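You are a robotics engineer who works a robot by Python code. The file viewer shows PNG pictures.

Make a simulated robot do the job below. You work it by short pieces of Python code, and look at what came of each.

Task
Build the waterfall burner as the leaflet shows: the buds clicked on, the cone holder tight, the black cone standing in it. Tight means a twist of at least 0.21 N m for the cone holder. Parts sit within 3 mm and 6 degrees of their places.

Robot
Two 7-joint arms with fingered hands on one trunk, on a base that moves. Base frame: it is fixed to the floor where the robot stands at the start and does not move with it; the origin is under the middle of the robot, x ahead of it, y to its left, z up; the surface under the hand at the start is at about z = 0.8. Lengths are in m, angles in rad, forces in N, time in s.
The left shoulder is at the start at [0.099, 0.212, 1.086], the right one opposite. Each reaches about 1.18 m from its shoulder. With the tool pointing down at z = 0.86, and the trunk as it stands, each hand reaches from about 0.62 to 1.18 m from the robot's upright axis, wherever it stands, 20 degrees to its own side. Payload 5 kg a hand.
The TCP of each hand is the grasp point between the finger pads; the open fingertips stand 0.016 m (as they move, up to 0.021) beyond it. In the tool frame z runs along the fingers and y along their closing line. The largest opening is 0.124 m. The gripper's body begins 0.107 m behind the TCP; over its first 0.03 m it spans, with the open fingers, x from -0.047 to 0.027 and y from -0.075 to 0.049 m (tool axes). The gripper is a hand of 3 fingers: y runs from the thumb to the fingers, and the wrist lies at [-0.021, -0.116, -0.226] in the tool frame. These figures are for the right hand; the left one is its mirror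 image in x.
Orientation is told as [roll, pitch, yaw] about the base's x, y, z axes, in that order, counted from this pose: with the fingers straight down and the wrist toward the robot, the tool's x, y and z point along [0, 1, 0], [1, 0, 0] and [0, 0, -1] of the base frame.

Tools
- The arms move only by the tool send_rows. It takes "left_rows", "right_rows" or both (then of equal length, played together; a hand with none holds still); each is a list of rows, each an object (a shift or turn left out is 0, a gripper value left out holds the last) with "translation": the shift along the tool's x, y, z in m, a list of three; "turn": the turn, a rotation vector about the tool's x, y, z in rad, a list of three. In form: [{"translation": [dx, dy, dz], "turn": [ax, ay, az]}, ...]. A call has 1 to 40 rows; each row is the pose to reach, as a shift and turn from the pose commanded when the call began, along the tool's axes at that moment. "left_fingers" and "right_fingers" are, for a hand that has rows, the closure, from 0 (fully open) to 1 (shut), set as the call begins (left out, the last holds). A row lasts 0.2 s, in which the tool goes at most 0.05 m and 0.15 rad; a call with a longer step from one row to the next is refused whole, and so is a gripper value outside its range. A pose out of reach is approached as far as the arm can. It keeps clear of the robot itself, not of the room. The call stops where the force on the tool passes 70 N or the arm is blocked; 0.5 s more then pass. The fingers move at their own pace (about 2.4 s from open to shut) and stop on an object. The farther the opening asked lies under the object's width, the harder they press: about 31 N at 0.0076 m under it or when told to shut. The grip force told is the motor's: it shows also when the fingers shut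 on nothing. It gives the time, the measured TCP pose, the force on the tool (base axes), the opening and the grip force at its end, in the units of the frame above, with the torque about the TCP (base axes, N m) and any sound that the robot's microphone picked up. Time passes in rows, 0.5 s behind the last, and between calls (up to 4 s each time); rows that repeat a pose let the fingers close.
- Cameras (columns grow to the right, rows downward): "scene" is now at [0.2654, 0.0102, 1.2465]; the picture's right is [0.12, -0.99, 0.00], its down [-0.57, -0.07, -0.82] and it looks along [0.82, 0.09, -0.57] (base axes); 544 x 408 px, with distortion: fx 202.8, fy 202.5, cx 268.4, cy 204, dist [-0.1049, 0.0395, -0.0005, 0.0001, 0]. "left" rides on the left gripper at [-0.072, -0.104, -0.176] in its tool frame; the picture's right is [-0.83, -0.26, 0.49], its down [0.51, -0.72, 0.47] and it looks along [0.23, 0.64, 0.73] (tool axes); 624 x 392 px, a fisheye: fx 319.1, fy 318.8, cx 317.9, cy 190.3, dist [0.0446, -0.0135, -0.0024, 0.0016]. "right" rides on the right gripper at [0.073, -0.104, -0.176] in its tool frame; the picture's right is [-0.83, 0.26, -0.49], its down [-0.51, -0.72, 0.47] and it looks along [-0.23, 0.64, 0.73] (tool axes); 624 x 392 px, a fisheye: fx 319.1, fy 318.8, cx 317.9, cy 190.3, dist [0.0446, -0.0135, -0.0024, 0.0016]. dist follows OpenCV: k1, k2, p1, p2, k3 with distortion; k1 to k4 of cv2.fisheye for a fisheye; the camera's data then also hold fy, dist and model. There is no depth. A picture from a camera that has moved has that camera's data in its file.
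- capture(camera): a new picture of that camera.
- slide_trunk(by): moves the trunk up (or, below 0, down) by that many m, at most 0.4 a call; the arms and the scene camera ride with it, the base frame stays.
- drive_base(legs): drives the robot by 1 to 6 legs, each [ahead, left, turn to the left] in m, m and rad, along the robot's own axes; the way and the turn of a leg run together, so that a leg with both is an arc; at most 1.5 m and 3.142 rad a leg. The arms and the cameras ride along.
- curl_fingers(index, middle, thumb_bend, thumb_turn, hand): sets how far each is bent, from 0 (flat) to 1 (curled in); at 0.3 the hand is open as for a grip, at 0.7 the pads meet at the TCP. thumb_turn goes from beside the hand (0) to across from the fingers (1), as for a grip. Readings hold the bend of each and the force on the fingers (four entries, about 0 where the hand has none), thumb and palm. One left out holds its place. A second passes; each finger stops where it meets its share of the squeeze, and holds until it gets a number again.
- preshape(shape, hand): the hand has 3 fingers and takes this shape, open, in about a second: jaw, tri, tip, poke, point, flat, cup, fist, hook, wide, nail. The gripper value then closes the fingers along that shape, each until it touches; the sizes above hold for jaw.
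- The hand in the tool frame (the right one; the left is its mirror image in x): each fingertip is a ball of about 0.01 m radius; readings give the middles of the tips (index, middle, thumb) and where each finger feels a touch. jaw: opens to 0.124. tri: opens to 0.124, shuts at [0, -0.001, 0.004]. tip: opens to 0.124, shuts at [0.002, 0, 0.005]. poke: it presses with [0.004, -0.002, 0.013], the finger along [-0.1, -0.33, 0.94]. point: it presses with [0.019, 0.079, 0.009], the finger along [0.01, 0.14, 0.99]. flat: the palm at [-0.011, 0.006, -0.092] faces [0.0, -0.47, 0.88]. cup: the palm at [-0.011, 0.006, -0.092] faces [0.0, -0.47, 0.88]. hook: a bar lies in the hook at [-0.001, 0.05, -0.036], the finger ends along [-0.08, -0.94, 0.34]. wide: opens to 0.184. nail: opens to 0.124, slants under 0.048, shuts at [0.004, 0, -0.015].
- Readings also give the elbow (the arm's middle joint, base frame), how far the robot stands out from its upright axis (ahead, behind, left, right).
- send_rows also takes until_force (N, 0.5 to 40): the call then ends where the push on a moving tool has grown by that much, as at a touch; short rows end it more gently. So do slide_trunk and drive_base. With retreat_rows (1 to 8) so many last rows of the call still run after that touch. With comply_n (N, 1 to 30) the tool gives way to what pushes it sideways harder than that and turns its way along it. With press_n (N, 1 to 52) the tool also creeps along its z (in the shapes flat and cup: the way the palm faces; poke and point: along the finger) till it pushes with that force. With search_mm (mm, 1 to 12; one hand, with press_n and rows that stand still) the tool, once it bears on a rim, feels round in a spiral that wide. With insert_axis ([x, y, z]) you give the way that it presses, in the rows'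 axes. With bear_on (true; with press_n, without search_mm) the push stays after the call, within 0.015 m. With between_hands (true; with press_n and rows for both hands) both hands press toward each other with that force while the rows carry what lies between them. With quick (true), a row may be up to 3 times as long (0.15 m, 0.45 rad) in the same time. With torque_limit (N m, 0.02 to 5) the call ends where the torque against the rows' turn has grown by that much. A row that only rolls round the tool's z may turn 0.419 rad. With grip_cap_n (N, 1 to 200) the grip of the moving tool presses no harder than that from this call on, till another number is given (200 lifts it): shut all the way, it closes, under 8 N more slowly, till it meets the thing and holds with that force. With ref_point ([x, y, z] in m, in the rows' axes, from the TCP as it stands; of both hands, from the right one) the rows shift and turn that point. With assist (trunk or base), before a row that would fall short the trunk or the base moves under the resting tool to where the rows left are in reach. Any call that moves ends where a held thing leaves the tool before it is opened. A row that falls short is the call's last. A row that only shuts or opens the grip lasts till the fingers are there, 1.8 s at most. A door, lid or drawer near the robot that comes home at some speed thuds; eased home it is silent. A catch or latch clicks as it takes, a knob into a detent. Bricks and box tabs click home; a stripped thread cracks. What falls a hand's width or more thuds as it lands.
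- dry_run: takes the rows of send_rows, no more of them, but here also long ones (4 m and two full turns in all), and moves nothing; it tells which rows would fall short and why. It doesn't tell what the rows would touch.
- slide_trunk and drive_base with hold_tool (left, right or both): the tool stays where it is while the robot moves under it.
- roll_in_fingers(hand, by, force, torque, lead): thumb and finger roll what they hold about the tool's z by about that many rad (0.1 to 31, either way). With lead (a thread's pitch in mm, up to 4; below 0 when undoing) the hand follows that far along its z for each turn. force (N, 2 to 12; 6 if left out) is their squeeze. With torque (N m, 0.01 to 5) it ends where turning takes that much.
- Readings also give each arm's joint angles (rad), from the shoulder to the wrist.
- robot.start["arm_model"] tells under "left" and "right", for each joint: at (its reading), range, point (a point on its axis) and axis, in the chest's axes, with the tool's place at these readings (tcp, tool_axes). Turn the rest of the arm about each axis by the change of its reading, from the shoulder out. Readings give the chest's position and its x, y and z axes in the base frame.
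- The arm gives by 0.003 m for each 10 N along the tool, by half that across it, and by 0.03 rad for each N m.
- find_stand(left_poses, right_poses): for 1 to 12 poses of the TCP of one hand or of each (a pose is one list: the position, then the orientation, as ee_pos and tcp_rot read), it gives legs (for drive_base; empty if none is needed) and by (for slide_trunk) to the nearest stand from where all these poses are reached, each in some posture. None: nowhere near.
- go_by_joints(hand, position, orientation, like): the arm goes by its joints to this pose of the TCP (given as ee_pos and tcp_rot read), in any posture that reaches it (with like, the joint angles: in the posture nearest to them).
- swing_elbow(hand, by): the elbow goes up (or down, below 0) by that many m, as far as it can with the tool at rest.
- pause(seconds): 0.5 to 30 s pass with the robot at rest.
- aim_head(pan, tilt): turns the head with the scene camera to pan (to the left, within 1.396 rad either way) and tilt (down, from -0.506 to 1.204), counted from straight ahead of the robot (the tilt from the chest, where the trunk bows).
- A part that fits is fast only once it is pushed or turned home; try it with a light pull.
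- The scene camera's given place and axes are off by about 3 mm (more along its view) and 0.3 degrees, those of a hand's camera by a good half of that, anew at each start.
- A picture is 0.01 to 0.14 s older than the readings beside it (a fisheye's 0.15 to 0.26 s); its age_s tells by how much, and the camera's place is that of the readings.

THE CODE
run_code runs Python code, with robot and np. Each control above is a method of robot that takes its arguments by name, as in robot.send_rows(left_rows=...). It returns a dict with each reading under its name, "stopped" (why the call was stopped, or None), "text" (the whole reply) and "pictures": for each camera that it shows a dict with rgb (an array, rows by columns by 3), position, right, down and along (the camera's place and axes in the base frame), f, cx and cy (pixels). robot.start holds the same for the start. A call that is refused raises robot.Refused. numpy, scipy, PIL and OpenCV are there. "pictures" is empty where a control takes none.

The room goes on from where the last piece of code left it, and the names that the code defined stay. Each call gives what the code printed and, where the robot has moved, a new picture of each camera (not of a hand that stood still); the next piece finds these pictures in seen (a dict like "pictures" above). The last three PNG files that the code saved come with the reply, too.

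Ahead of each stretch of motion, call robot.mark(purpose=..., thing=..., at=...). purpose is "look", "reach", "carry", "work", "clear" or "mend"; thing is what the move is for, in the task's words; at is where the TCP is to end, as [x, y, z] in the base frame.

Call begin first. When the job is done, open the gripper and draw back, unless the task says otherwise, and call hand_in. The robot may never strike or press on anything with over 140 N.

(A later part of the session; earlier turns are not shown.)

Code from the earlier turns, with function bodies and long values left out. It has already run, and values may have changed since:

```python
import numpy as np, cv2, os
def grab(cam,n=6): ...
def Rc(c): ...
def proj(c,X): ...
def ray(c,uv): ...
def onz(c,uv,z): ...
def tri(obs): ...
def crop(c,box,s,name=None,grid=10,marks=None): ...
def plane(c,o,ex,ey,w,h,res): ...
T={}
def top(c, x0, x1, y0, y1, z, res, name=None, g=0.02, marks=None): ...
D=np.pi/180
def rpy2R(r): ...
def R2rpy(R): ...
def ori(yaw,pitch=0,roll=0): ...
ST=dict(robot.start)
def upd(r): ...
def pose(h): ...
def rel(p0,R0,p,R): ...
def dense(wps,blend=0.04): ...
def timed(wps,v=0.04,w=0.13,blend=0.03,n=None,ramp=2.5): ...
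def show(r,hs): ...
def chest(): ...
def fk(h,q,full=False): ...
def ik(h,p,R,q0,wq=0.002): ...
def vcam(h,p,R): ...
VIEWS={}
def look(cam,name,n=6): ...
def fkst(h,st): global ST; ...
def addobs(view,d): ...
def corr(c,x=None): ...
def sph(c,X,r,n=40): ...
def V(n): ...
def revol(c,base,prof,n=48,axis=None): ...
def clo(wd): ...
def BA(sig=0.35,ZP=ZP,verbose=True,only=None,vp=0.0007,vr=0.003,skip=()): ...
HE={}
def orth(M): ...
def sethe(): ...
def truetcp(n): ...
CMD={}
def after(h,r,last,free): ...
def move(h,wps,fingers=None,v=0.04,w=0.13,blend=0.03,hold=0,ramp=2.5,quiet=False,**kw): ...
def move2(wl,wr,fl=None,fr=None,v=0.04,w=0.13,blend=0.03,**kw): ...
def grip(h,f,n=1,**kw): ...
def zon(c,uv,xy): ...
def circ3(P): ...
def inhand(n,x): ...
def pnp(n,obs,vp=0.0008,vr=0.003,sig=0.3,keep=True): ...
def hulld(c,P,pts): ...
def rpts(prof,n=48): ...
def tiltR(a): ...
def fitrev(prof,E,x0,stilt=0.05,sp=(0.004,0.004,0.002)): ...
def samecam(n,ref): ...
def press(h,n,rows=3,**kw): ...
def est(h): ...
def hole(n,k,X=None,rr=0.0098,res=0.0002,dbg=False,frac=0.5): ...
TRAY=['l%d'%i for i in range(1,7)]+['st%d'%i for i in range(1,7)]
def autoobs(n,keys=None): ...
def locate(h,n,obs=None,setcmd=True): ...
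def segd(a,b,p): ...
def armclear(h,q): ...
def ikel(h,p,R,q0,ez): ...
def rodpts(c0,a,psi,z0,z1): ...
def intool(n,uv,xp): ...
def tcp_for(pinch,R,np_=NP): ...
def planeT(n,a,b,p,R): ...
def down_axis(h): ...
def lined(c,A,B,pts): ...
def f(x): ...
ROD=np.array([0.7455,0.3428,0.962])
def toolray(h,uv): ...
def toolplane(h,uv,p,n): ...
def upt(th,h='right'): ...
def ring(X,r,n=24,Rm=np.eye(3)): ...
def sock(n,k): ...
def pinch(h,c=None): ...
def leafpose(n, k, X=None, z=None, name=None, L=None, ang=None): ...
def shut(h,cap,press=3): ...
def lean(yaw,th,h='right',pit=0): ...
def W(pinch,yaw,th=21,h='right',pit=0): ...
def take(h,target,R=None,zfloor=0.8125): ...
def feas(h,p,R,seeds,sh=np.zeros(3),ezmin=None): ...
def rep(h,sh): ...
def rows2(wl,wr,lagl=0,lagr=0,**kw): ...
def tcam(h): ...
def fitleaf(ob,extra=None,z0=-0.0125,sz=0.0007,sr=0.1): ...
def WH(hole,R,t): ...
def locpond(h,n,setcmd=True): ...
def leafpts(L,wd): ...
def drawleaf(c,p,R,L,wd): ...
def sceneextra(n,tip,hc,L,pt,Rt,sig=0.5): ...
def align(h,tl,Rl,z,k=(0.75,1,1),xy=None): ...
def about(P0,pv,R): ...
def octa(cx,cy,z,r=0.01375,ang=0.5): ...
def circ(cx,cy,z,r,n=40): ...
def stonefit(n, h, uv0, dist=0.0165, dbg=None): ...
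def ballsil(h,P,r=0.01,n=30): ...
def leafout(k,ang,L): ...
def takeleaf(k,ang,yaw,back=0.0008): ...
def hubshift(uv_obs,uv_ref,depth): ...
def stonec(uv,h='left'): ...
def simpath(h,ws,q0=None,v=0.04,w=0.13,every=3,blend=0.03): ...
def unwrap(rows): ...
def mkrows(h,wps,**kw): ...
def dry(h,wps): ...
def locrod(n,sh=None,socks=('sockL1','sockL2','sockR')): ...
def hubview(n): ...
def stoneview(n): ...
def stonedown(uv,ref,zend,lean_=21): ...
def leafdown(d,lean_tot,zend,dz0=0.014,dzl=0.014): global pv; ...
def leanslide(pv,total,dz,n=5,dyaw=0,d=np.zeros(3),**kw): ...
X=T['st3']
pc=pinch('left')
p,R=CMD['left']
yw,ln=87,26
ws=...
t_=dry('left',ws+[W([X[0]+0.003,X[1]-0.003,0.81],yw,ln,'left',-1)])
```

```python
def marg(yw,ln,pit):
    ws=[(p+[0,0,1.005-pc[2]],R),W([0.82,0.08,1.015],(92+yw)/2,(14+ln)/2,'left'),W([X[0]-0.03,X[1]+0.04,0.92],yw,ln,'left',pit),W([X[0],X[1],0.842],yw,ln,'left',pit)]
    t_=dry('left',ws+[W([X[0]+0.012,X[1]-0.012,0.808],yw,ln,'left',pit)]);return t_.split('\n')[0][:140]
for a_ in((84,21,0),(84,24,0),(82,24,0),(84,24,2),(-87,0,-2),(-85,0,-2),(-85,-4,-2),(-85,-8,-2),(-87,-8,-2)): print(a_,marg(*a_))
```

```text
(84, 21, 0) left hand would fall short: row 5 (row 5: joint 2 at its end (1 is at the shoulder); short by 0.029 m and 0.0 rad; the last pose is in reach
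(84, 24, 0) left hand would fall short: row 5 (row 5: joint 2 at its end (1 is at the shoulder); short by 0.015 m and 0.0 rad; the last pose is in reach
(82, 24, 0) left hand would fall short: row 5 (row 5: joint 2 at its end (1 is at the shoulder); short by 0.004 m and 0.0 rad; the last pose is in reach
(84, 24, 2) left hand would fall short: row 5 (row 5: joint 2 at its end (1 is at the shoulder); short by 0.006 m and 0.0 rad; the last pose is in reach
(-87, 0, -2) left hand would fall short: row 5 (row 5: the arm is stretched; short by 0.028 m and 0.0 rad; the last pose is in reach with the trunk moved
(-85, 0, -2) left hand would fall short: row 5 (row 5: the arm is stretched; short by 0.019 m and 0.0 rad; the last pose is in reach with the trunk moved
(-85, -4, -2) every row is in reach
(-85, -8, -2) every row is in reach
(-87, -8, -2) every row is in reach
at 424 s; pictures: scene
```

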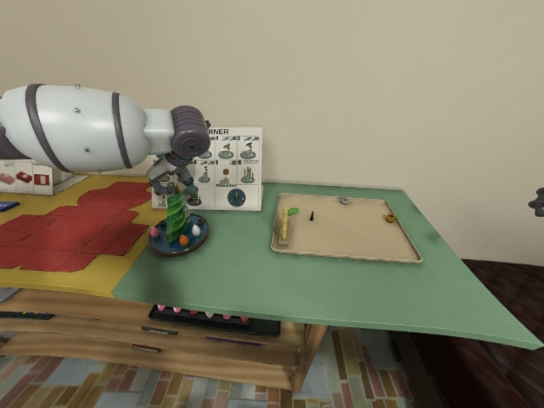

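```python
yw,ln=-85,-7
ws=[(p+[0,0,1.005-pc[2]],R),W([0.79,0.2,1.015],35,8,'left'),W([0.85,0.0,1.01],-35,-2,'left',-1),W([X[0]-0.02,X[1]+0.03,0.92],yw+4,ln,'left',-1),W([X[0],X[1],0.842],yw,ln,'left',-1)]
t_=dry('left',ws+[W([X[0]+0.005,X[1]-0.005,0.808],yw,ln,'left',-1)]);print(t_)
q=simpath('left',ws+[W([X[0],X[1],0.814],yw,ln,'left',-1)],every=4)
```

```text
every row is in reach
left fingertips at the last pose, as now bent (base frame): [[0.954, -0.251, 0.807], [0.962, -0.214, 0.851], [0.948, -0.187, 0.808]]
0 [0.748 0.346 0.928] [ 2.67  0.89 -2.04  1.94  1.28 -1.81  2.63] 0.0 clr (array([0.303, 1.   ]), array([0.397, 0.564, 1.218]))
4 [0.761 0.3   0.992] [ 2.73  0.87 -1.97  1.95  1.27 -1.76  2.33] 0.0 clr (array([0.338, 1.   ]), array([0.394, 0.557, 1.241]))
8 [0.783 0.225 0.997] [ 2.67  0.85 -1.87  1.95  1.21 -1.56  1.9 ] 0.0 clr (array([0.333, 1.   ]), array([0.409, 0.548, 1.23 ]))
12 [0.807 0.144 0.998] [ 2.63  0.78 -1.83  1.89  1.22 -1.31  1.47] 0.0 clr (array([0.318, 1.   ]), array([0.435, 0.523, 1.229]))
16 [0.834 0.061 0.996] [ 2.57  0.67 -1.79  1.76  1.33 -1.08  0.95] 0.0 clr (array([0.303, 1.   ]), array([0.471, 0.482, 1.221]))
20 [ 0.868 -0.033  0.977] [ 2.45  0.5  -1.7   1.52  1.56 -0.94  0.3 ] 0.0 clr (array([0.285, 0.949]), array([0.522, 0.412, 1.189]))
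24 [ 0.919 -0.153  0.919] [ 2.26  0.21 -1.54  1.09  1.8  -0.98 -0.49] 0.0 clr (array([0.221, 0.604]), array([0.573, 0.279, 1.114]))
28 [ 0.952 -0.213  0.806] [ 2.11 -0.03 -1.48  0.67  1.88 -1.03 -0.96] 0.0 clr (array([0.116, 0.436]), array([0.573, 0.162, 1.043]))
29 [ 0.952 -0.213  0.799] [ 2.1  -0.03 -1.48  0.66  1.88 -1.02 -0.96] 0.0 clr (array([0.111, 0.437]), array([0.573, 0.161, 1.039]))
at 424 s; pictures: scene
```

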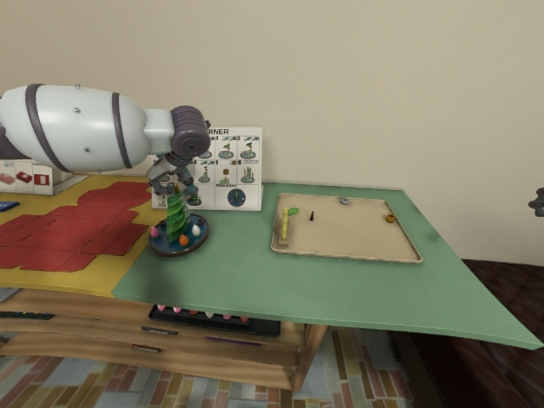

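```python
r=move('left',ws)
look('left','L99',6)
try: locate('left','L99');CMD['left']=((CMD['left'][0]+ws[-1][0])/2,CMD['left'][1])
except Exception as e: print(e)
c=V('L99');crop(c,(250,180,430,380),4,'a.png',marks=proj(c,circ(*X[:2],0.8157,0.0075)));print(armclear('left',ST['left_joint angles']))
```

```text
left pos [0.9496, -0.214, 0.8279] rpy [  6.7  -1.1 -85.2] F [-0.5, -0.9, -0.2] T [0.0, 0.01, 0.02] w 0.0433 gf 0.0
  tips [[-0.0035, 0.0319, -0.0147], [0.0127, -0.0042, -0.0572], [-0.0035, -0.0335, -0.0154]] ff [0.0, 0.0, 0.0, 0.0, 0.0, 0.0] q [2.136, -0.024, -1.497, 0.682, 1.909, -1.038, -0.942] el [0.5749, 0.1642, 1.0551]
   t: 430.4 | left joints allow a turn about the tool's z of: [0.175, -2.443] | stopped: None
   cmd [ 0.9515 -0.213   0.8267]
[]
cannot reshape array of size 0 into shape (2,)
(array([0.133, 0.437]), array([0.574, 0.166, 1.057]))
at 430 s; pictures: scene, left, a.png
```

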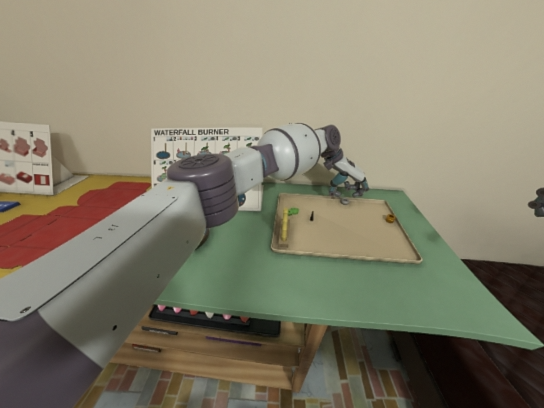

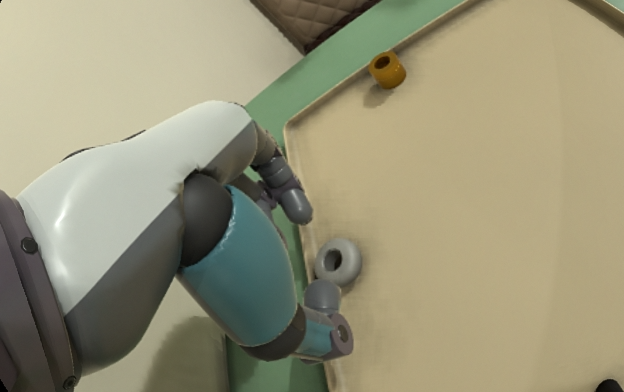

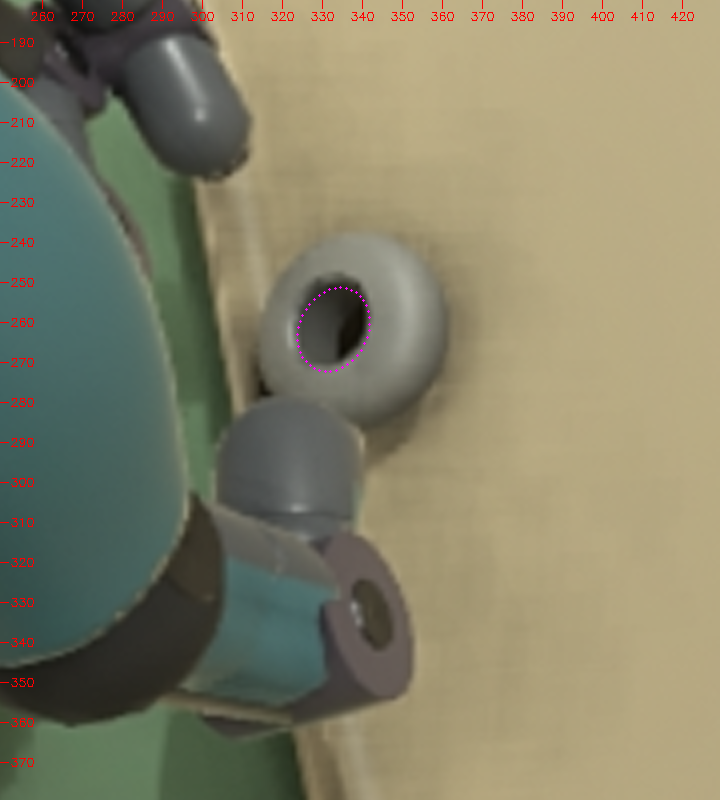

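```python
T['st3']=onz(V('L99'),(332.3,259.3),0.8157);print(T['st3'],truetcp('L99')[0],CMD['left'][0]);CMD['left']=((CMD['left'][0]+truetcp('L99')[0])/2,CMD['left'][1])
r=take('left',T['st3'],lean(yw,ln,'left',-1))
look('left','L100',4);crop(VIEWS['L100'],(260,190,380,380),5,'a.png')
```

```text
[ 0.94654163 -0.2151372   0.8157    ] [ 0.95060016 -0.21446173  0.82828721] [ 0.95153395 -0.21300015  0.82668571]
left pos [0.9512, -0.2165, 0.8] rpy [  6.8  -1.2 -85.1] F [0.3, 0.3, -0.2] T [-0.05, -0.02, 0.03] w 0.044 gf 0.0
  tips [[-0.0034, 0.0313, -0.0157], [0.0127, -0.0042, -0.0572], [-0.0035, -0.0335, -0.0154]] ff [0.6, 0.0, 0.0, 0.1, 0.1, 0.0] q [2.1, -0.037, -1.484, 0.66, 1.888, -1.023, -0.965] el [0.5736, 0.1598, 1.0405]
   t: 432.5 | left_touch: [[-0.0083, 0.0276, -0.0039], -, -] | left joints allow a turn about the tool's z of: [0.175, -2.443] | stopped in row 8 (left hand): the force on the tool changed by as much as was asked; the commanded pose now lies on the row's line, as far along as the tool got | stopped: stopped in row 8 (left hand): the force on the tool changed by as much as was asked; the commanded pose now lies on the row's line, as far along as the tool got
   cmd [ 0.9508 -0.2157  0.8001]
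pinch [ 0.9459 -0.2158  0.8154]
at 433 s; pictures: scene, left, a.png
```

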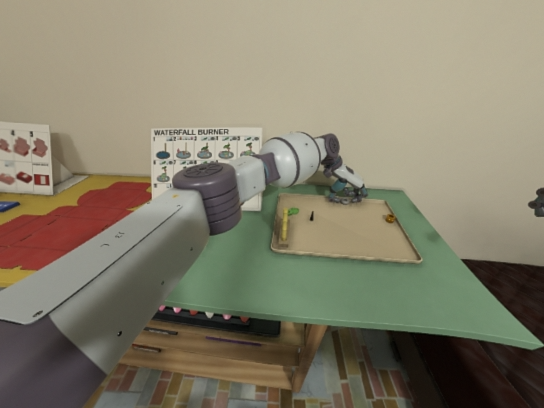

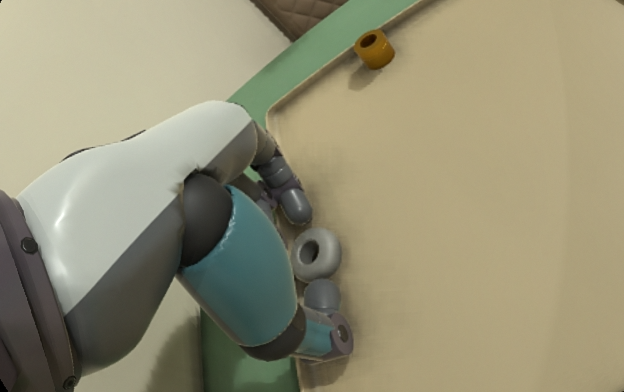

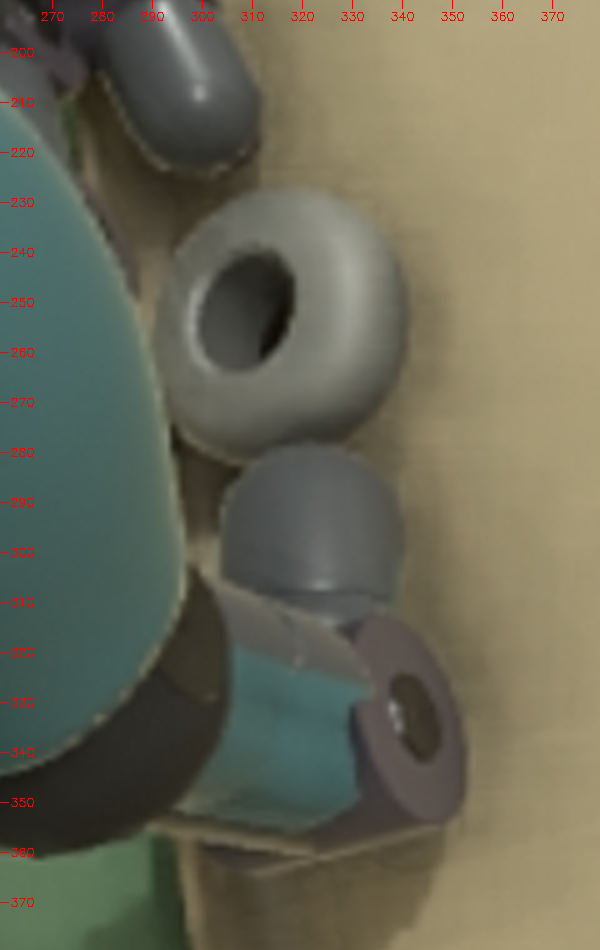

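```python
r=shut('left',6)
robot.mark(purpose='carry',thing='sixth stone',at=[0.7455,0.3428,0.925])
p,R=CMD['left']
r=move('left',[(p+[-0.004,0,0.03],R)],v=0.008,ramp=1.5)
look('left','L101',4);crop(VIEWS['L101'],(270,205,360,295),8,'b.png')
tc=stonec((315,253.5));print(tc.round(4));p,R=CMD['left']
for yr in (-30,0):
    Rr=lean(yr,-7,'left',-1)
    ws=[(p+[-0.015,0.01,0.06],R),WH([0.87,-0.08,1.0],lean(-70,-7,'left',-1),tc),WH([0.76,0.28,1.008],Rr,tc),WH([ROD[0],ROD[1],0.983],Rr,tc)]
    print(yr,dry('left',ws+[WH([ROD[0],ROD[1],0.93],Rr,tc)]));q=simpath('left',ws+[WH([ROD[0],ROD[1],0.93],Rr,tc)],every=6)
```

```text
left pos [0.9511, -0.2136, 0.8006] rpy [  6.8  -1.2 -85. ] F [1.5, -0.7, 4.2] T [-0.03, 0.05, -0.02] w 0.0304 gf 6.2
  tips [[-0.0051, 0.0235, -0.0153], [0.0127, -0.0036, -0.071], [-0.0041, -0.0263, -0.0167]] ff [9.1, 0.0, 0.1, 0.0, 6.6, 0.0] q [2.098, -0.037, -1.484, 0.66, 1.887, -1.021, -0.965] el [0.5724, 0.16, 1.038]
   t: 434.8 | left_mean force: [0.27, -0.08, 3.23] | left_touch: [[-0.0069, 0.0176, -0.0119], -, [-0.0042, -0.0181, -0.0164]] | right_mean force: [-0.03, 0.03, 0.07] | left joints allow a turn about the tool's z of: [0.175, -2.443] | stopped: None
left pos [0.9481, -0.2157, 0.8267] rpy [  6.8  -1.  -85.1] F [0.0, -0.5, -0.5] T [0.01, 0.0, -0.03] w 0.0305 gf 5.9
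  tips [[-0.0034, 0.0248, -0.0145], [0.0127, -0.0036, -0.071], [-0.0041, -0.0263, -0.0167]] ff [5.4, 0.0, 0.0, 0.0, 5.8, 0.0] q [2.124, -0.019, -1.471, 0.703, 1.871, -1.042, -0.923] el [0.5759, 0.168, 1.0544]
   t: 436.3 | left_touch: [[-0.0062, 0.0186, -0.0149], -, [-0.0039, -0.0185, -0.0159]] | left joints allow a turn about the tool's z of: [0.175, -2.618] | stopped: None
   cmd [ 0.9467 -0.2141  0.8297]
[-0.0038 -0.0026 -0.0104]
-30 every row is in reach
left fingertips at the last pose, as now bent (base frame): [[0.771, 0.328, 0.933], [0.751, 0.351, 0.99], [0.727, 0.354, 0.934]]
0 [ 0.945 -0.213  0.838] [ 2.14 -0.01 -1.47  0.73  1.87 -1.05 -0.9 ] 0.0 clr (array([0.138, 0.443]), array([0.576, 0.174, 1.058]))
6 [ 0.877 -0.081  0.985] [ 2.34  0.4  -1.53  1.34  1.76 -1.03 -0.33] 0.0 clr (array([0.287, 0.759]), array([0.548, 0.366, 1.151]))
12 [0.808 0.141 0.995] [ 2.44  0.86 -1.61  1.78  1.55 -1.04  0.14] 0.0 clr (array([0.356, 1.   ]), array([0.428, 0.552, 1.164]))
18 [0.751 0.345 0.951] [ 2.43  1.24 -1.65  1.93  1.45 -1.04  0.19] 0.0 clr (array([0.46, 1.  ]), array([0.284, 0.653, 1.126]))
20 [0.75  0.346 0.92 ] [ 2.4   1.25 -1.67  1.94  1.42 -0.99  0.2 ] 0.0 clr (array([0.445, 1.   ]), array([0.282, 0.655, 1.118]))
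0 every row is in reach
left fingertips at the last pose, as now bent (base frame): [[0.775, 0.342, 0.933], [0.746, 0.352, 0.99], [0.724, 0.342, 0.934]]
0 [ 0.945 -0.213  0.838] [ 2.14 -0.01 -1.47  0.73  1.87 -1.05 -0.9 ] 0.0 clr (array([0.138, 0.443]), array([0.576, 0.174, 1.058]))
6 [ 0.877 -0.081  0.985] [ 2.35  0.4  -1.53  1.35  1.75 -1.02 -0.31] 0.0 clr (array([0.288, 0.763]), array([0.548, 0.367, 1.152]))
12 [0.807 0.143 0.995] [ 2.49  0.84 -1.67  1.84  1.34 -1.13  0.58] 0.0 clr (array([0.339, 1.   ]), array([0.431, 0.544, 1.182]))
18 [0.748 0.347 0.951] [ 2.51  1.18 -1.74  2.01  1.15 -1.27  0.86] 0.0 clr (array([0.415, 1.   ]), array([0.305, 0.642, 1.145]))
20 [0.748 0.348 0.92 ] [ 2.47  1.19 -1.76  2.03  1.1  -1.23  0.89] 0.0 clr (array([0.398, 1.   ]), array([0.304, 0.643, 1.136]))
at 436 s; pictures: scene, left, b.png
```

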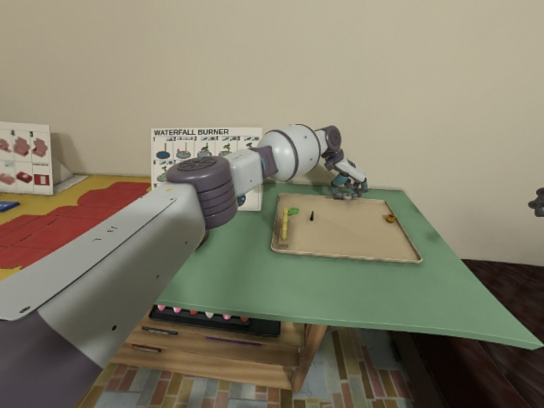

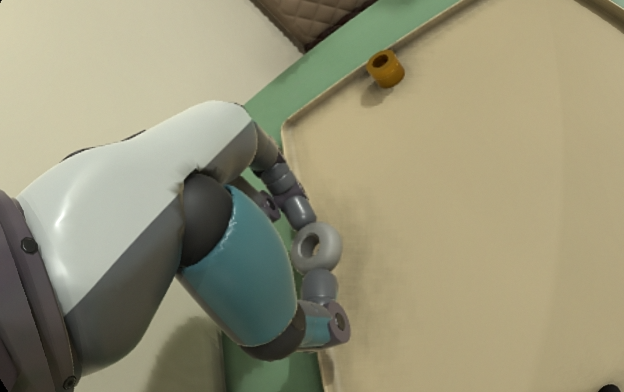

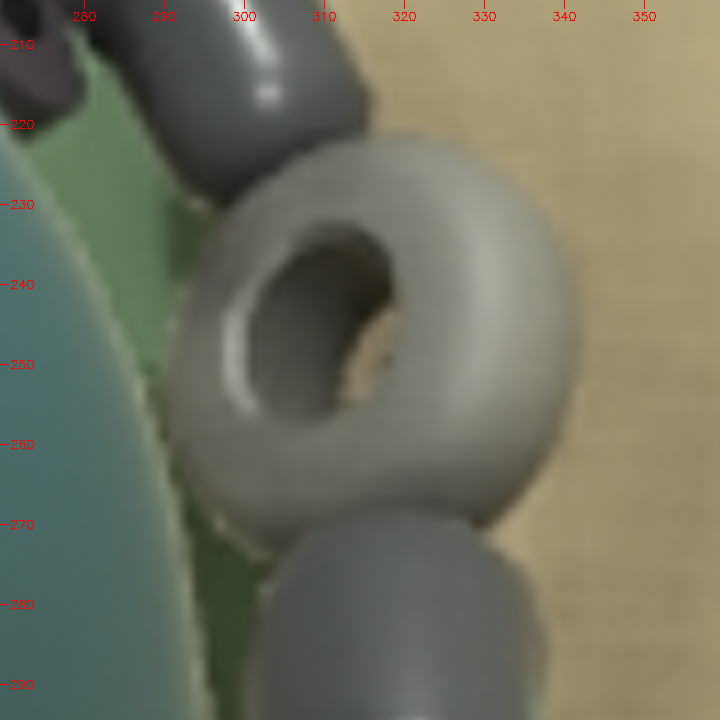

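```python
TRAY.remove('st3')
o,v=toolray('left',(316,248.5));tc=o+v*((-0.0135-o[2])/v[2]);print(tc.round(4));LEAN=-7
Rr=lean(0,-7,'left',-1)
ws=[(p+[-0.015,0.01,0.06],R),WH([0.87,-0.08,1.0],lean(-65,-7,'left',-1),tc),WH([0.76,0.28,1.008],lean(-5,-7,'left',-1),tc),WH([ROD[0]+0.001,ROD[1],0.983],Rr,tc)]
r=move('left',ws,v=0.036,blend=0.035)
look('left','L102',6);pe,Re=est('left');pt,Rt=truetcp('L102');print('centre est',(pe+Re@tc).round(4),'cam',(pt+Rt@tc).round(4))
c=V('L102');crop(c,(270,205,440,345),6,'a.png',marks=proj(c,np.vstack([circ(*ROD[:2],0.962,0.0036,12),rodpts(ROD,0.0098,-2*D,0.929,0.95),circ(*T['sockR'],0.0057,16),circ(*T['sockL1'],0.0057,16)])))
```

```text
[-0.0067 -0.0017 -0.0135]
left pos [0.7475, 0.3536, 0.968] rpy [ 7.  -1.1 -0.3] F [-0.2, -0.8, -0.5] T [0.05, -0.03, -0.03] w 0.0302 gf 6.3
  tips [[-0.0034, 0.0248, -0.0145], [0.0127, -0.0036, -0.071], [-0.0041, -0.0263, -0.0167]] ff [5.2, 0.0, 0.0, 0.0, 5.5, 0.0] q [2.592, 1.185, -1.796, 2.004, 1.194, -1.26, 0.836] el [0.2971, 0.6438, 1.1591]
   t: 441.2 | left_touch: [[-0.0063, 0.0179, -0.0156], -, [-0.0038, -0.0175, -0.0156]] | left joints allow a turn about the tool's z of: [3.491, -2.443] | stopped: None
   cmd [0.7484 0.3511 0.9704]
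centre est [0.7457 0.3458 0.9804] cam [0.7467 0.3453 0.9817]
at 441 s; pictures: scene, left, a.png
```

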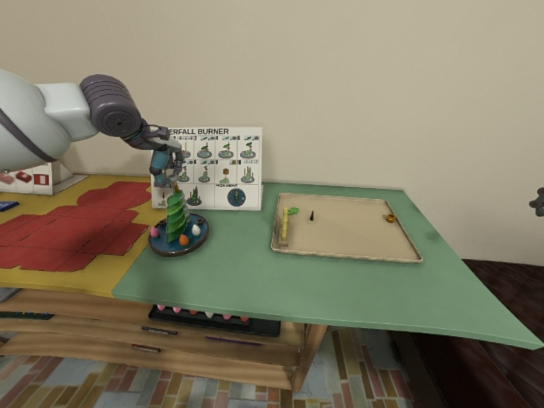

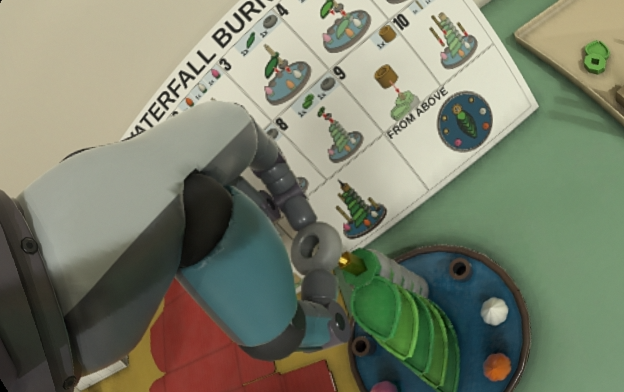

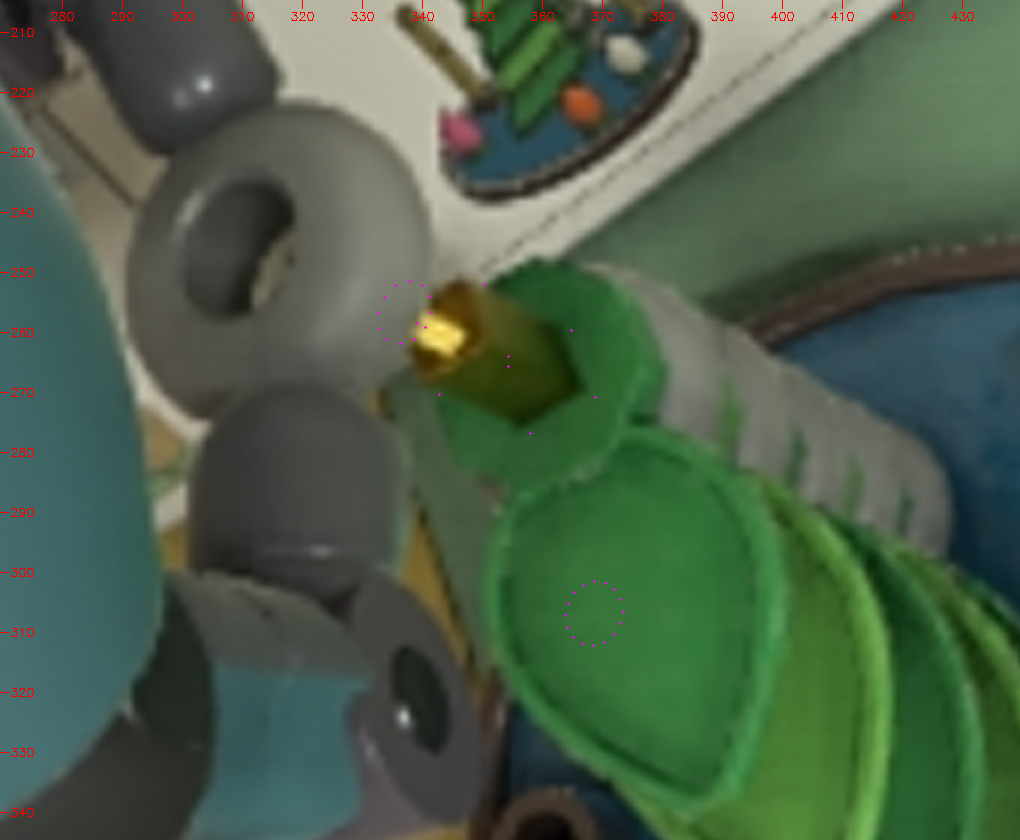

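```python
cs=rodpts(ROD,0.0098,-2*D,0.9288,0.95);print(proj(c,cs).round(1))
T['r1'],T['r2'],T['r3']=cs[5],cs[2],cs[3]
ob={'r1':(347,251),'r2':(366.5,269.3),'r3':(356.5,275.3)}
for k in('sockR','sockL2'):
    o=sock('L102',k);print(k,o,proj(c,T[k]))
    if o and 85<o[1]<130: ob[k]=o[0]
pnp('L102',ob,sig=0.5,keep=False,vp=0.001);pt,Rt=truetcp('L102');tc=np.array([-0.006,-0.0014,-0.0135]);print('centre',(pt+Rt@tc).round(4),'cmd',(CMD['left'][0]+CMD['left'][1]@tc).round(4))
```

```text
[[354.3 265.6]
 [364.9 259.6]
 [368.9 270.8]
 [358.1 276.8]
 [339.1 258.4]
 [350.2 251.9]
 [354.2 263.9]
 [342.8 270.3]]
sockR (array([458.95593744, 268.28334498]), 122) [460.80098585 267.46498277]
sockL2 (array([360.26837994, 346.01822109]), 122) [363.34858423 346.08895923]
L102 dx [1.06 1.03 0.03] [-0.04 -0.13  0.29] res [ 0.7 -0.1 -0.   0.7 -0.9  0.6 -0.2 -0.9  0.7 -0.3]
centre [0.7459 0.3452 0.9804] cmd [0.7468 0.3435 0.9831]
at 441 s; pictures: none, as the robot has not moved
```

```python
dx_=VIEWS['L102']['dx'].copy();VIEWS['L102']['dx']=np.zeros(6);c=V('L102')
e=[onz(c,ob[k],T[k][2])-T[k] for k in ob];print(np.round(e,4));p0_,R0_=truetcp('L102');print((p0_+R0_@tc).round(4))
VIEWS['L102']['dx']=dx_
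crop(VIEWS['L102'],(320,235,390,295),12,'a.png',grid=5,marks=proj(V('L102'),np.vstack([circ(*ROD[:2],0.962,0.0036,12),cs])))
```

```text
[[0.0021 0.0021 0.    ]
 [0.0021 0.0013 0.    ]
 [0.0017 0.0008 0.    ]
 [0.0003 0.0019 0.    ]
 [0.0015 0.0033 0.    ]]
[0.747  0.346  0.9818]
at 441 s; pictures: a.png
```

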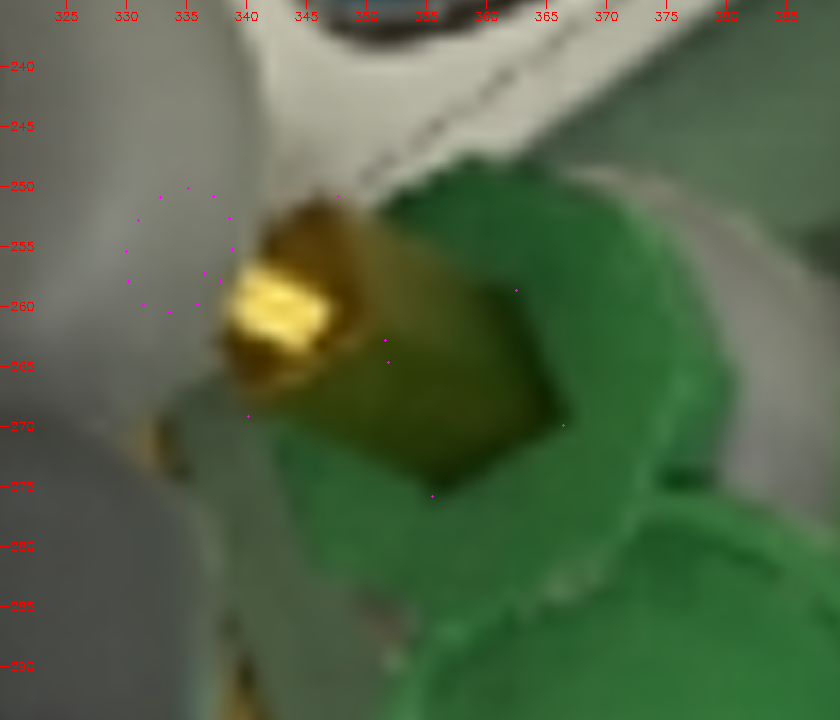

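```python
p,R=CMD['left'];d=np.array([0.0002,-0.0004,0])
r=move('left',[(p+d+[0,0,-0.005],R),(p+d+[0,0,-0.0235],R)],v=0.005,blend=0.003,ramp=1.5,until_force=3)
stoneview('L103')
```

```text
left pos [0.7494, 0.3507, 0.9467] rpy [ 7.2 -1.1 -0.3] F [-0.8, 0.3, 0.8] T [-0.01, -0.01, 0.01] w 0.0301 gf 6.1
  tips [[-0.0034, 0.0248, -0.0145], [0.0127, -0.0036, -0.071], [-0.0041, -0.0263, -0.0167]] ff [5.4, 0.0, 0.0, 0.0, 6.3, 0.0] q [2.595, 1.18, -1.841, 2.012, 1.166, -1.229, 0.864] el [0.3011, 0.6418, 1.156]
   t: 443.5 | left_touch: [[-0.0064, 0.0181, -0.0148], -, [-0.0037, -0.0181, -0.016]] | left joints allow a turn about the tool's z of: [3.665, -2.269] | stopped in row 7 (left hand): the force on the tool changed by as much as was asked; the commanded pose now lies on the row's line, as far along as the tool got | stopped: stopped in row 7 (left hand): the force on the tool changed by as much as was asked; the commanded pose now lies on the row's line, as far along as the tool got
   cmd [0.7495 0.3508 0.9467]
centre est [0.7478 0.3431 0.9593]
[[308.1 245.5]
 [312.1 247.4]
 [315.  248.7]
 [321.5 251.6]]
at 443 s; pictures: scene, left, a.png
```

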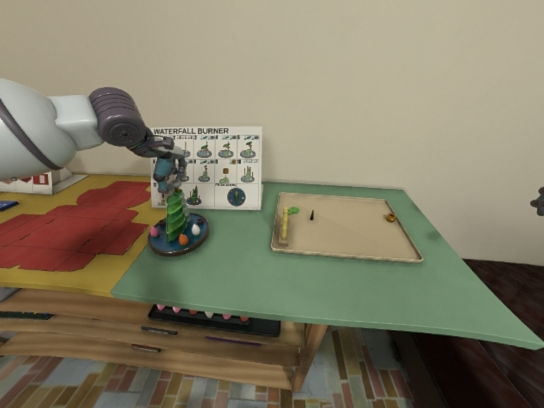

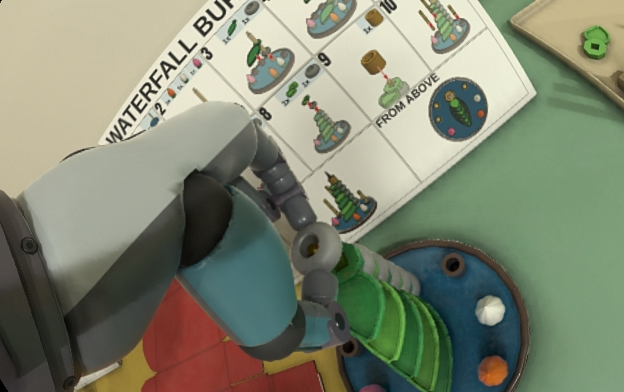

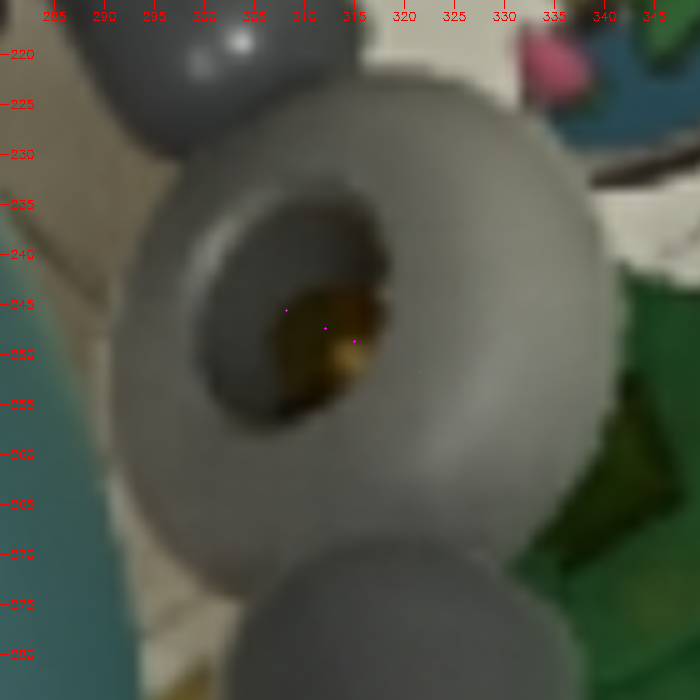

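```python
r=stonedown((310.5,249),(312.5,247.3),0.919,lean_=-7)
print(r.get('left_touch'));stoneview('L104')
```

```text
[-0.0003  0.0017  0.    ]
left pos [0.7486, 0.3517, 0.9249] rpy [ 6.8 -1.2 -0.2] F [-1.8, 0.5, 1.1] T [-0.03, -0.04, -0.01] w 0.0298 gf 6.1
  tips [[-0.0034, 0.0241, -0.0149], [0.0127, -0.0036, -0.071], [-0.0041, -0.0263, -0.0167]] ff [4.7, 0.0, 0.1, 0.1, 7.0, 0.1] q [2.557, 1.192, -1.84, 2.025, 1.126, -1.203, 0.885] el [0.3004, 0.6429, 1.1432]
   t: 445.5 | left_touch: [[-0.0066, 0.0161, -0.0151], -, [-0.0031, -0.0179, -0.0164]] | left joints allow a turn about the tool's z of: [3.665, -2.269] | stopped in row 8 (left hand): the force on the tool changed by as much as was asked; the commanded pose now lies on the row's line, as far along as the tool got | stopped: stopped in row 8 (left hand): the force on the tool changed by as much as was asked; the commanded pose now lies on the row's line, as far along as the tool got
   cmd [0.7486 0.3518 0.9257]
[[-0.0066, 0.0161, -0.0151], None, [-0.0031, -0.0179, -0.0164]]
centre est [0.7469 0.3442 0.9384]
[[308.1 245.5]
 [312.1 247.4]
 [315.  248.7]
 [321.5 251.6]]
at 446 s; pictures: scene, left, a.png
```

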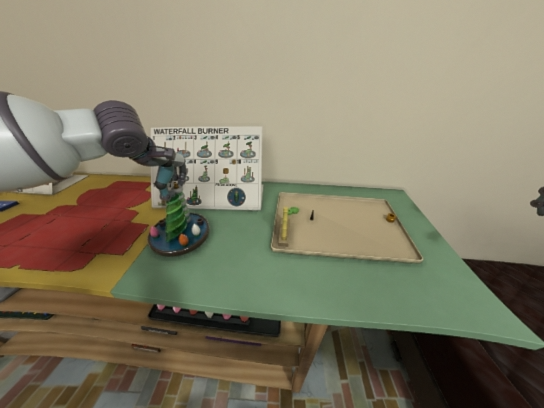

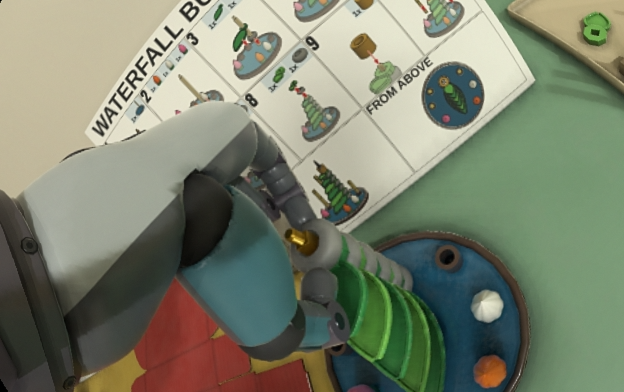

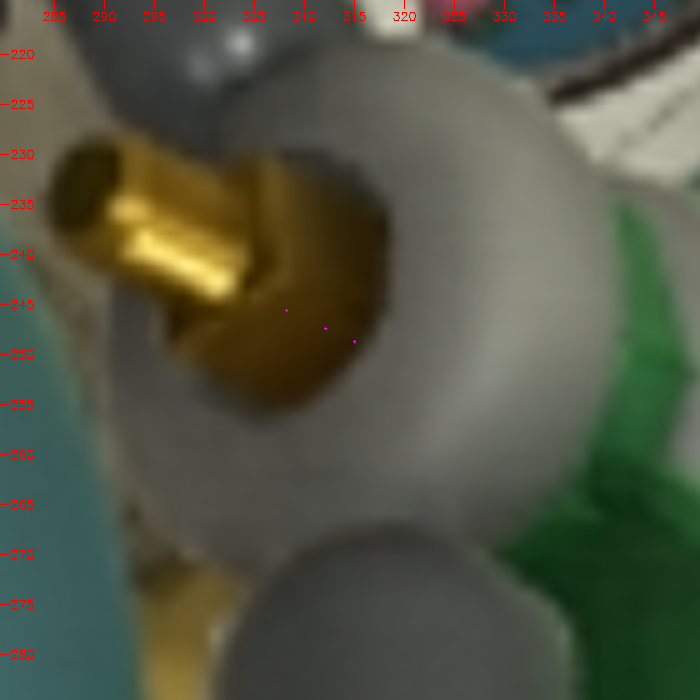

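```python
robot.mark(purpose='clear',thing='sixth stone',at=[0.749,0.352,1.0])
p,R=CMD['left'];r=move('left',[(p+[0,0,0.001],R)],fingers=clo(0.043),v=0.005,hold=1)
X=T['l6'];a6=-59;y6=-156
pc=pinch('left');p,R=CMD['left']
ws=[(p+[0,0,1.005-pc[2]],R),W([0.77,0.21,1.015],-60,0,'left',-1),W([0.82,0.06,1.005],-125,5,'left',-2),W([X[0]+0.003,X[1]-0.012,0.93],y6,7,'left',-2),W([X[0],X[1]-0.003,0.845],y6,7,'left',-2)]
print(dry('left',ws+[W([X[0],X[1],0.81],y6,7,'left',-2)]));q=simpath('left',ws+[W([X[0],X[1],0.814],y6,7,'left',-2)],every=3)
for w_ in ws[1:]+[W([X[0],X[1],0.814],y6,7,'left',-2)]:
    pf,Rf=w_;print('wrist',(pf+Rf@[0.021,-0.116,-0.226]).round(3),'cam',(pf+Rf@HE['left'][0]).round(3),'thumb',(pf+Rf@[0,-0.075,-0.03]).round(3))
```

```text
left pos [0.7492, 0.3529, 0.925] rpy [ 6.9 -1.1 -0.2] F [-1.3, 0.7, -0.3] T [0.02, -0.05, -0.01] w 0.0332 gf 0.1
  tips [[-0.0036, 0.0256, -0.0152], [0.0127, -0.0036, -0.071], [-0.0033, -0.0276, -0.0158]] ff [0.1, 0.0, 0.1, 0.0, 0.6, 0.0] q [2.557, 1.19, -1.84, 2.023, 1.127, -1.204, 0.883] el [0.3004, 0.6429, 1.1432]
   t: 446.4 | left_touch: [-, -, [-0.0035, -0.0173, -0.0168]] | left joints allow a turn about the tool's z of: [3.665, -2.269] | stopped: None
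   cmd [0.7486 0.3518 0.9267]
every row is in reach
left fingertips at the last pose, as now bent (base frame): [[0.824, -0.007, 0.809], [0.866, -0.014, 0.858], [0.882, 0.017, 0.808]]
0 [0.749 0.352 0.935] [ 2.57  1.19 -1.83  2.02  1.14 -1.22  0.88] 0.0 clr (array([0.409, 1.   ]), array([0.3  , 0.643, 1.15 ]))
3 [0.753 0.326 0.991] [ 2.62  1.16 -1.77  1.97  1.33 -1.19  0.64] 0.0 clr (array([0.444, 1.   ]), array([0.306, 0.637, 1.166]))
6 [0.762 0.275 0.995] [ 2.56  1.11 -1.72  1.88  1.59 -1.06  0.22] 0.0 clr (array([0.442, 1.   ]), array([0.33 , 0.625, 1.164]))
9 [0.77  0.224 0.998] [ 2.48  1.02 -1.64  1.75  1.88 -1.06 -0.24] 0.0 clr (array([0.432, 1.   ]), array([0.371, 0.601, 1.157]))
12 [0.785 0.173 0.997] [ 2.39  0.87 -1.56  1.57  2.1  -1.2  -0.65] 0.0 clr (array([0.411, 1.   ]), array([0.43 , 0.554, 1.147]))
15 [0.801 0.122 0.993] [ 2.34  0.68 -1.5   1.35  2.23 -1.42 -1.  ] 0.0 clr (array([0.388, 0.896]), array([0.491, 0.483, 1.139]))
18 [0.817 0.071 0.99 ] [ 2.32  0.45 -1.48  1.09  2.28 -1.69 -1.32] 0.0 clr (array([0.348, 0.669]), array([0.542, 0.39 , 1.136]))
21 [0.839 0.022 0.949] [ 2.35  0.19 -1.71  0.77  2.39 -1.88 -1.76] 0.0 clr (array([0.281, 0.507]), array([0.572, 0.269, 1.149]))
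24 [ 0.854 -0.004  0.865] [ 2.32 -0.04 -2.1   0.48  2.56 -1.96 -2.17] 0.0 clr (array([0.197, 0.424]), array([0.576, 0.164, 1.121]))
27 [0.852 0.003 0.798] [ 2.26 -0.04 -2.17  0.48  2.59 -1.89 -2.22] 0.0 clr (array([0.16 , 0.438]), array([0.577, 0.165, 1.089]))
wrist [0.731 0.326 1.223] cam [0.657 0.267 1.172] thumb [0.735 0.277 1.028]
wrist [0.925 0.137 1.208] cam [0.837 0.181 1.166] thumb [0.867 0.119 1.016]
wrist [ 0.988 -0.003  1.132] cam [0.934 0.081 1.093] thumb [0.926 0.018 0.941]
wrist [0.985 0.006 1.047] cam [0.931 0.09  1.008] thumb [0.923 0.027 0.856]
wrist [0.985 0.009 1.016] cam [0.931 0.093 0.977] thumb [0.923 0.03  0.825]
at 447 s; pictures: scene, left
```

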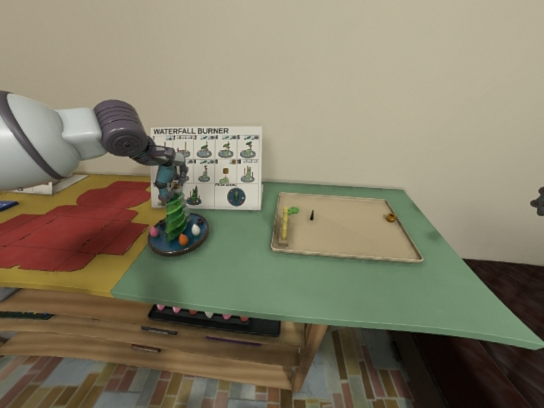

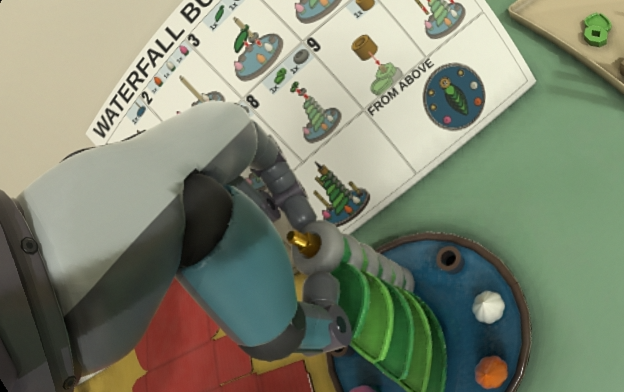

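```python
E0,E1=T['leafBR'],T['leafTR']
for ln_,pit_ in((7,-2),(12,-2),(15,-2),(18,-2)):
    ws=[(p+[0,0,1.005-pc[2]],R),W([0.765,0.20,1.015],-60,3,'left',-1),W([0.80,0.05,1.005],-125,ln_-3,'left',-2),W([X[0],X[1]-0.012,0.93],y6,ln_,'left',pit_),W([X[0],X[1]-0.002,0.845],y6,ln_,'left',pit_)]
    pf,Rf=W([X[0],X[1],0.814],y6,ln_,'left',pit_);cm=pf+Rf@HE['left'][0]
    print(ln_,cm.round(3),round(segd(E0,E1,cm)[0],3),(pf+Rf@[0.021,-0.116,-0.226]).round(3),dry('left',ws+[W([X[0]+0.005,X[1]-0.003,0.808],y6,ln_,'left',pit_)]).split('\n')[0][:150])
look('left','L105',3);crop(VIEWS['L105'],(260,190,380,310),5,'a.png')
```

```text
7 [0.931 0.093 0.977] 0.025 [0.985 0.009 1.016] every row is in reach
12 [0.937 0.08  0.98 ] 0.036 [ 0.992 -0.008  1.01 ] left hand would fall short: row 4, 6 (row 4: joint 6 at its end (1 is at the shoulder); short by 0.014 m and 0.07 rad; the last pose is in reach with 
15 [0.941 0.072 0.982] 0.043 [ 0.996 -0.017  1.007] left hand would fall short: row 4, 5, 6 (row 4: joint 5, 6 at its end (1 is at the shoulder); short by 0.025 m and 0.122 rad; the last pose is in reac
18 [0.945 0.064 0.983] 0.05 [ 1.    -0.027  1.002] left hand would fall short: row 4, 5, 6 (row 4: joint 5, 6 at its end (1 is at the shoulder); short by 0.036 m and 0.175 rad; the last pose is in reac
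at 447 s; pictures: scene, a.png
```

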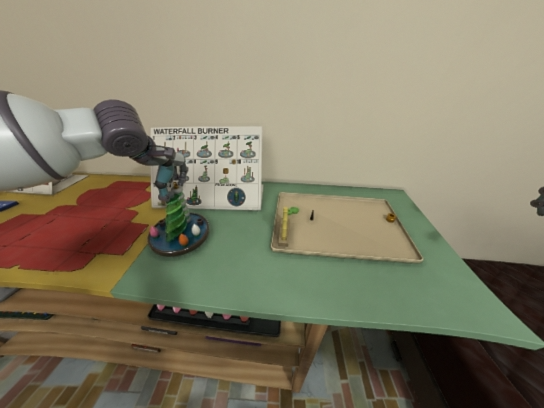

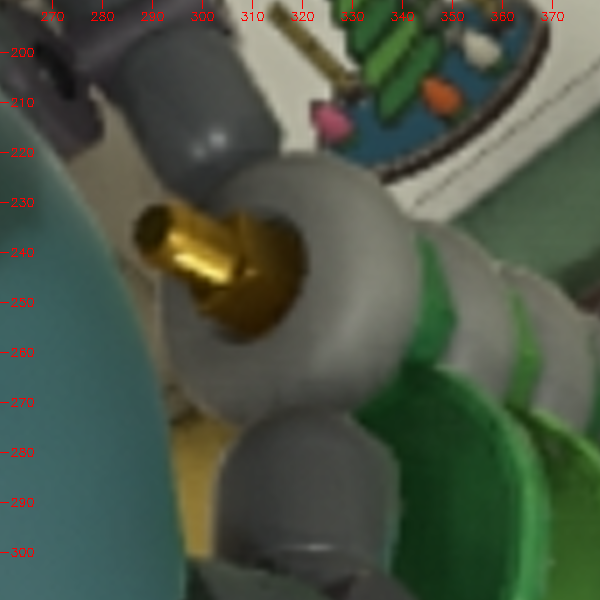

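```python
y6=-157;ln_,pit_=9,-0.5
ws=[(p+[0,0,1.005-pc[2]],R),W([0.765,0.20,1.015],-60,2,'left',-1),W([0.80,0.05,1.005],-125,4,'left',1),W([X[0]-0.012,X[1]-0.012,0.93],y6,6,'left',2),W([X[0]-0.002,X[1]-0.002,0.845],y6,ln_,'left',pit_)]
fin=W([X[0],X[1],0.814],y6,ln_,'left',pit_)
print(dry('left',ws+[W([X[0]+0.004,X[1]-0.003,0.808],y6,ln_,'left',pit_)]))
tr=timed([CMD['left']]+ws+[fin])
print(len(tr),[round(segd(E0,E1,a+B@HE['left'][0])[0],3) for a,B in tr[-12:]])
# short cane in the tool frame along the last part
for a,B in tr[-7:]: print(((np.array([[0.7824,0.0128,0.869],[0.7824,0.0128,0.83],[0.7422,0.0133,0.901]])-a)@B).round(3).tolist())
```

```text
every row is in reach
left fingertips at the last pose, as now bent (base frame): [[0.828, -0.01, 0.806], [0.869, -0.02, 0.855], [0.886, 0.013, 0.806]]
28 [np.float64(0.275), np.float64(0.254), np.float64(0.233), np.float64(0.207), np.float64(0.176), np.float64(0.147), np.float64(0.12), np.float64(0.095), np.float64(0.069), np.float64(0.047), np.float64(0.036), np.float64(0.034)]
[[-0.014, 0.038, 0.08], [-0.011, 0.039, 0.119], [-0.042, 0.068, 0.049]]
[[-0.027, 0.041, 0.064], [-0.023, 0.042, 0.102], [-0.051, 0.074, 0.033]]
[[-0.037, 0.048, 0.038], [-0.033, 0.049, 0.077], [-0.058, 0.083, 0.007]]
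[[-0.04, 0.053, 0.001], [-0.035, 0.053, 0.04], [-0.06, 0.089, -0.029]]
[[-0.043, 0.058, -0.034], [-0.037, 0.058, 0.004], [-0.064, 0.095, -0.063]]
[[-0.046, 0.061, -0.057], [-0.04, 0.06, -0.018], [-0.067, 0.098, -0.085]]
[[-0.047, 0.061, -0.064], [-0.041, 0.061, -0.025], [-0.068, 0.098, -0.093]]
at 447 s; pictures: scene
```

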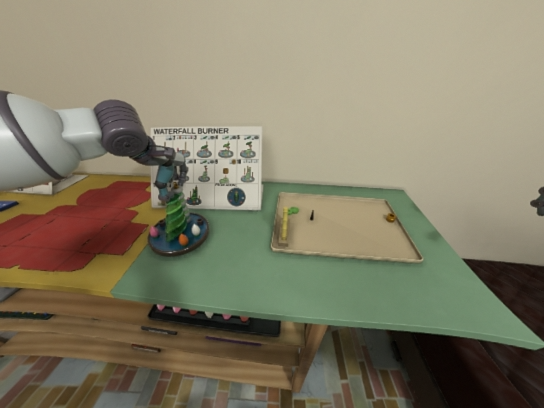

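```python
robot.mark(purpose='reach',thing='sixth leaf',at=[0.852,0.004,0.80])
r=move('left',ws)
look('left','L106',6)
try: locate('left','L106');CMD['left']=((CMD['left'][0]+ws[-1][0])/2,CMD['left'][1])
except Exception as e: print(e)
top(V('L106'),0.79,0.93,-0.06,0.07,0.81,0.00017,'b.png',marks=leafout('l6',a6,0.043));print(armclear('left',ST['left_joint angles']))
look('scene','S20',4); VIEWS['S20']['dx']=np.zeros(6);crop(V('S20'),(220,110,340,240),7,'a.png',marks=proj(V('S20'),np.array([V('L106')['position'],E0,E1])))
```

```text
left pos [0.8513, 0.0004, 0.8269] rpy [  -8.8   -0.5 -157.2] F [0.2, -0.3, -0.2] T [-0.01, 0.03, -0.02] w 0.0434 gf 0.0
  tips [[-0.0033, 0.0305, -0.0151], [0.0132, -0.0043, -0.0574], [-0.0032, -0.0333, -0.017]] ff [0.0, 0.1, 0.0, 0.0, 0.0, 0.0] q [2.18, 0.009, -1.637, 0.525, 2.08, -2.009, -2.086] el [0.5786, 0.177, 1.0689]
   t: 452.5 | left joints allow a turn about the tool's z of: [0.0, -5.061] | stopped: None
   cmd [0.8505 0.0013 0.8289]
['l6']
L106 dx [ 0.17  0.18 -0.05] [ 0.03 -0.03  0.01] res [0. 0.]
true [8.502e-01 5.000e-04 8.276e-01] [  -8.75   -0.32 -157.35] est [8.504e-01 4.000e-04 8.270e-01] [  -8.79   -0.41 -157.26] cmd [0.8505 0.0013 0.8289] [  -9.    -0.5 -157. ]
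(array([0.162, 0.427]), array([0.578, 0.181, 1.069]))
at 452 s; pictures: scene, left, b.png, a.png
```

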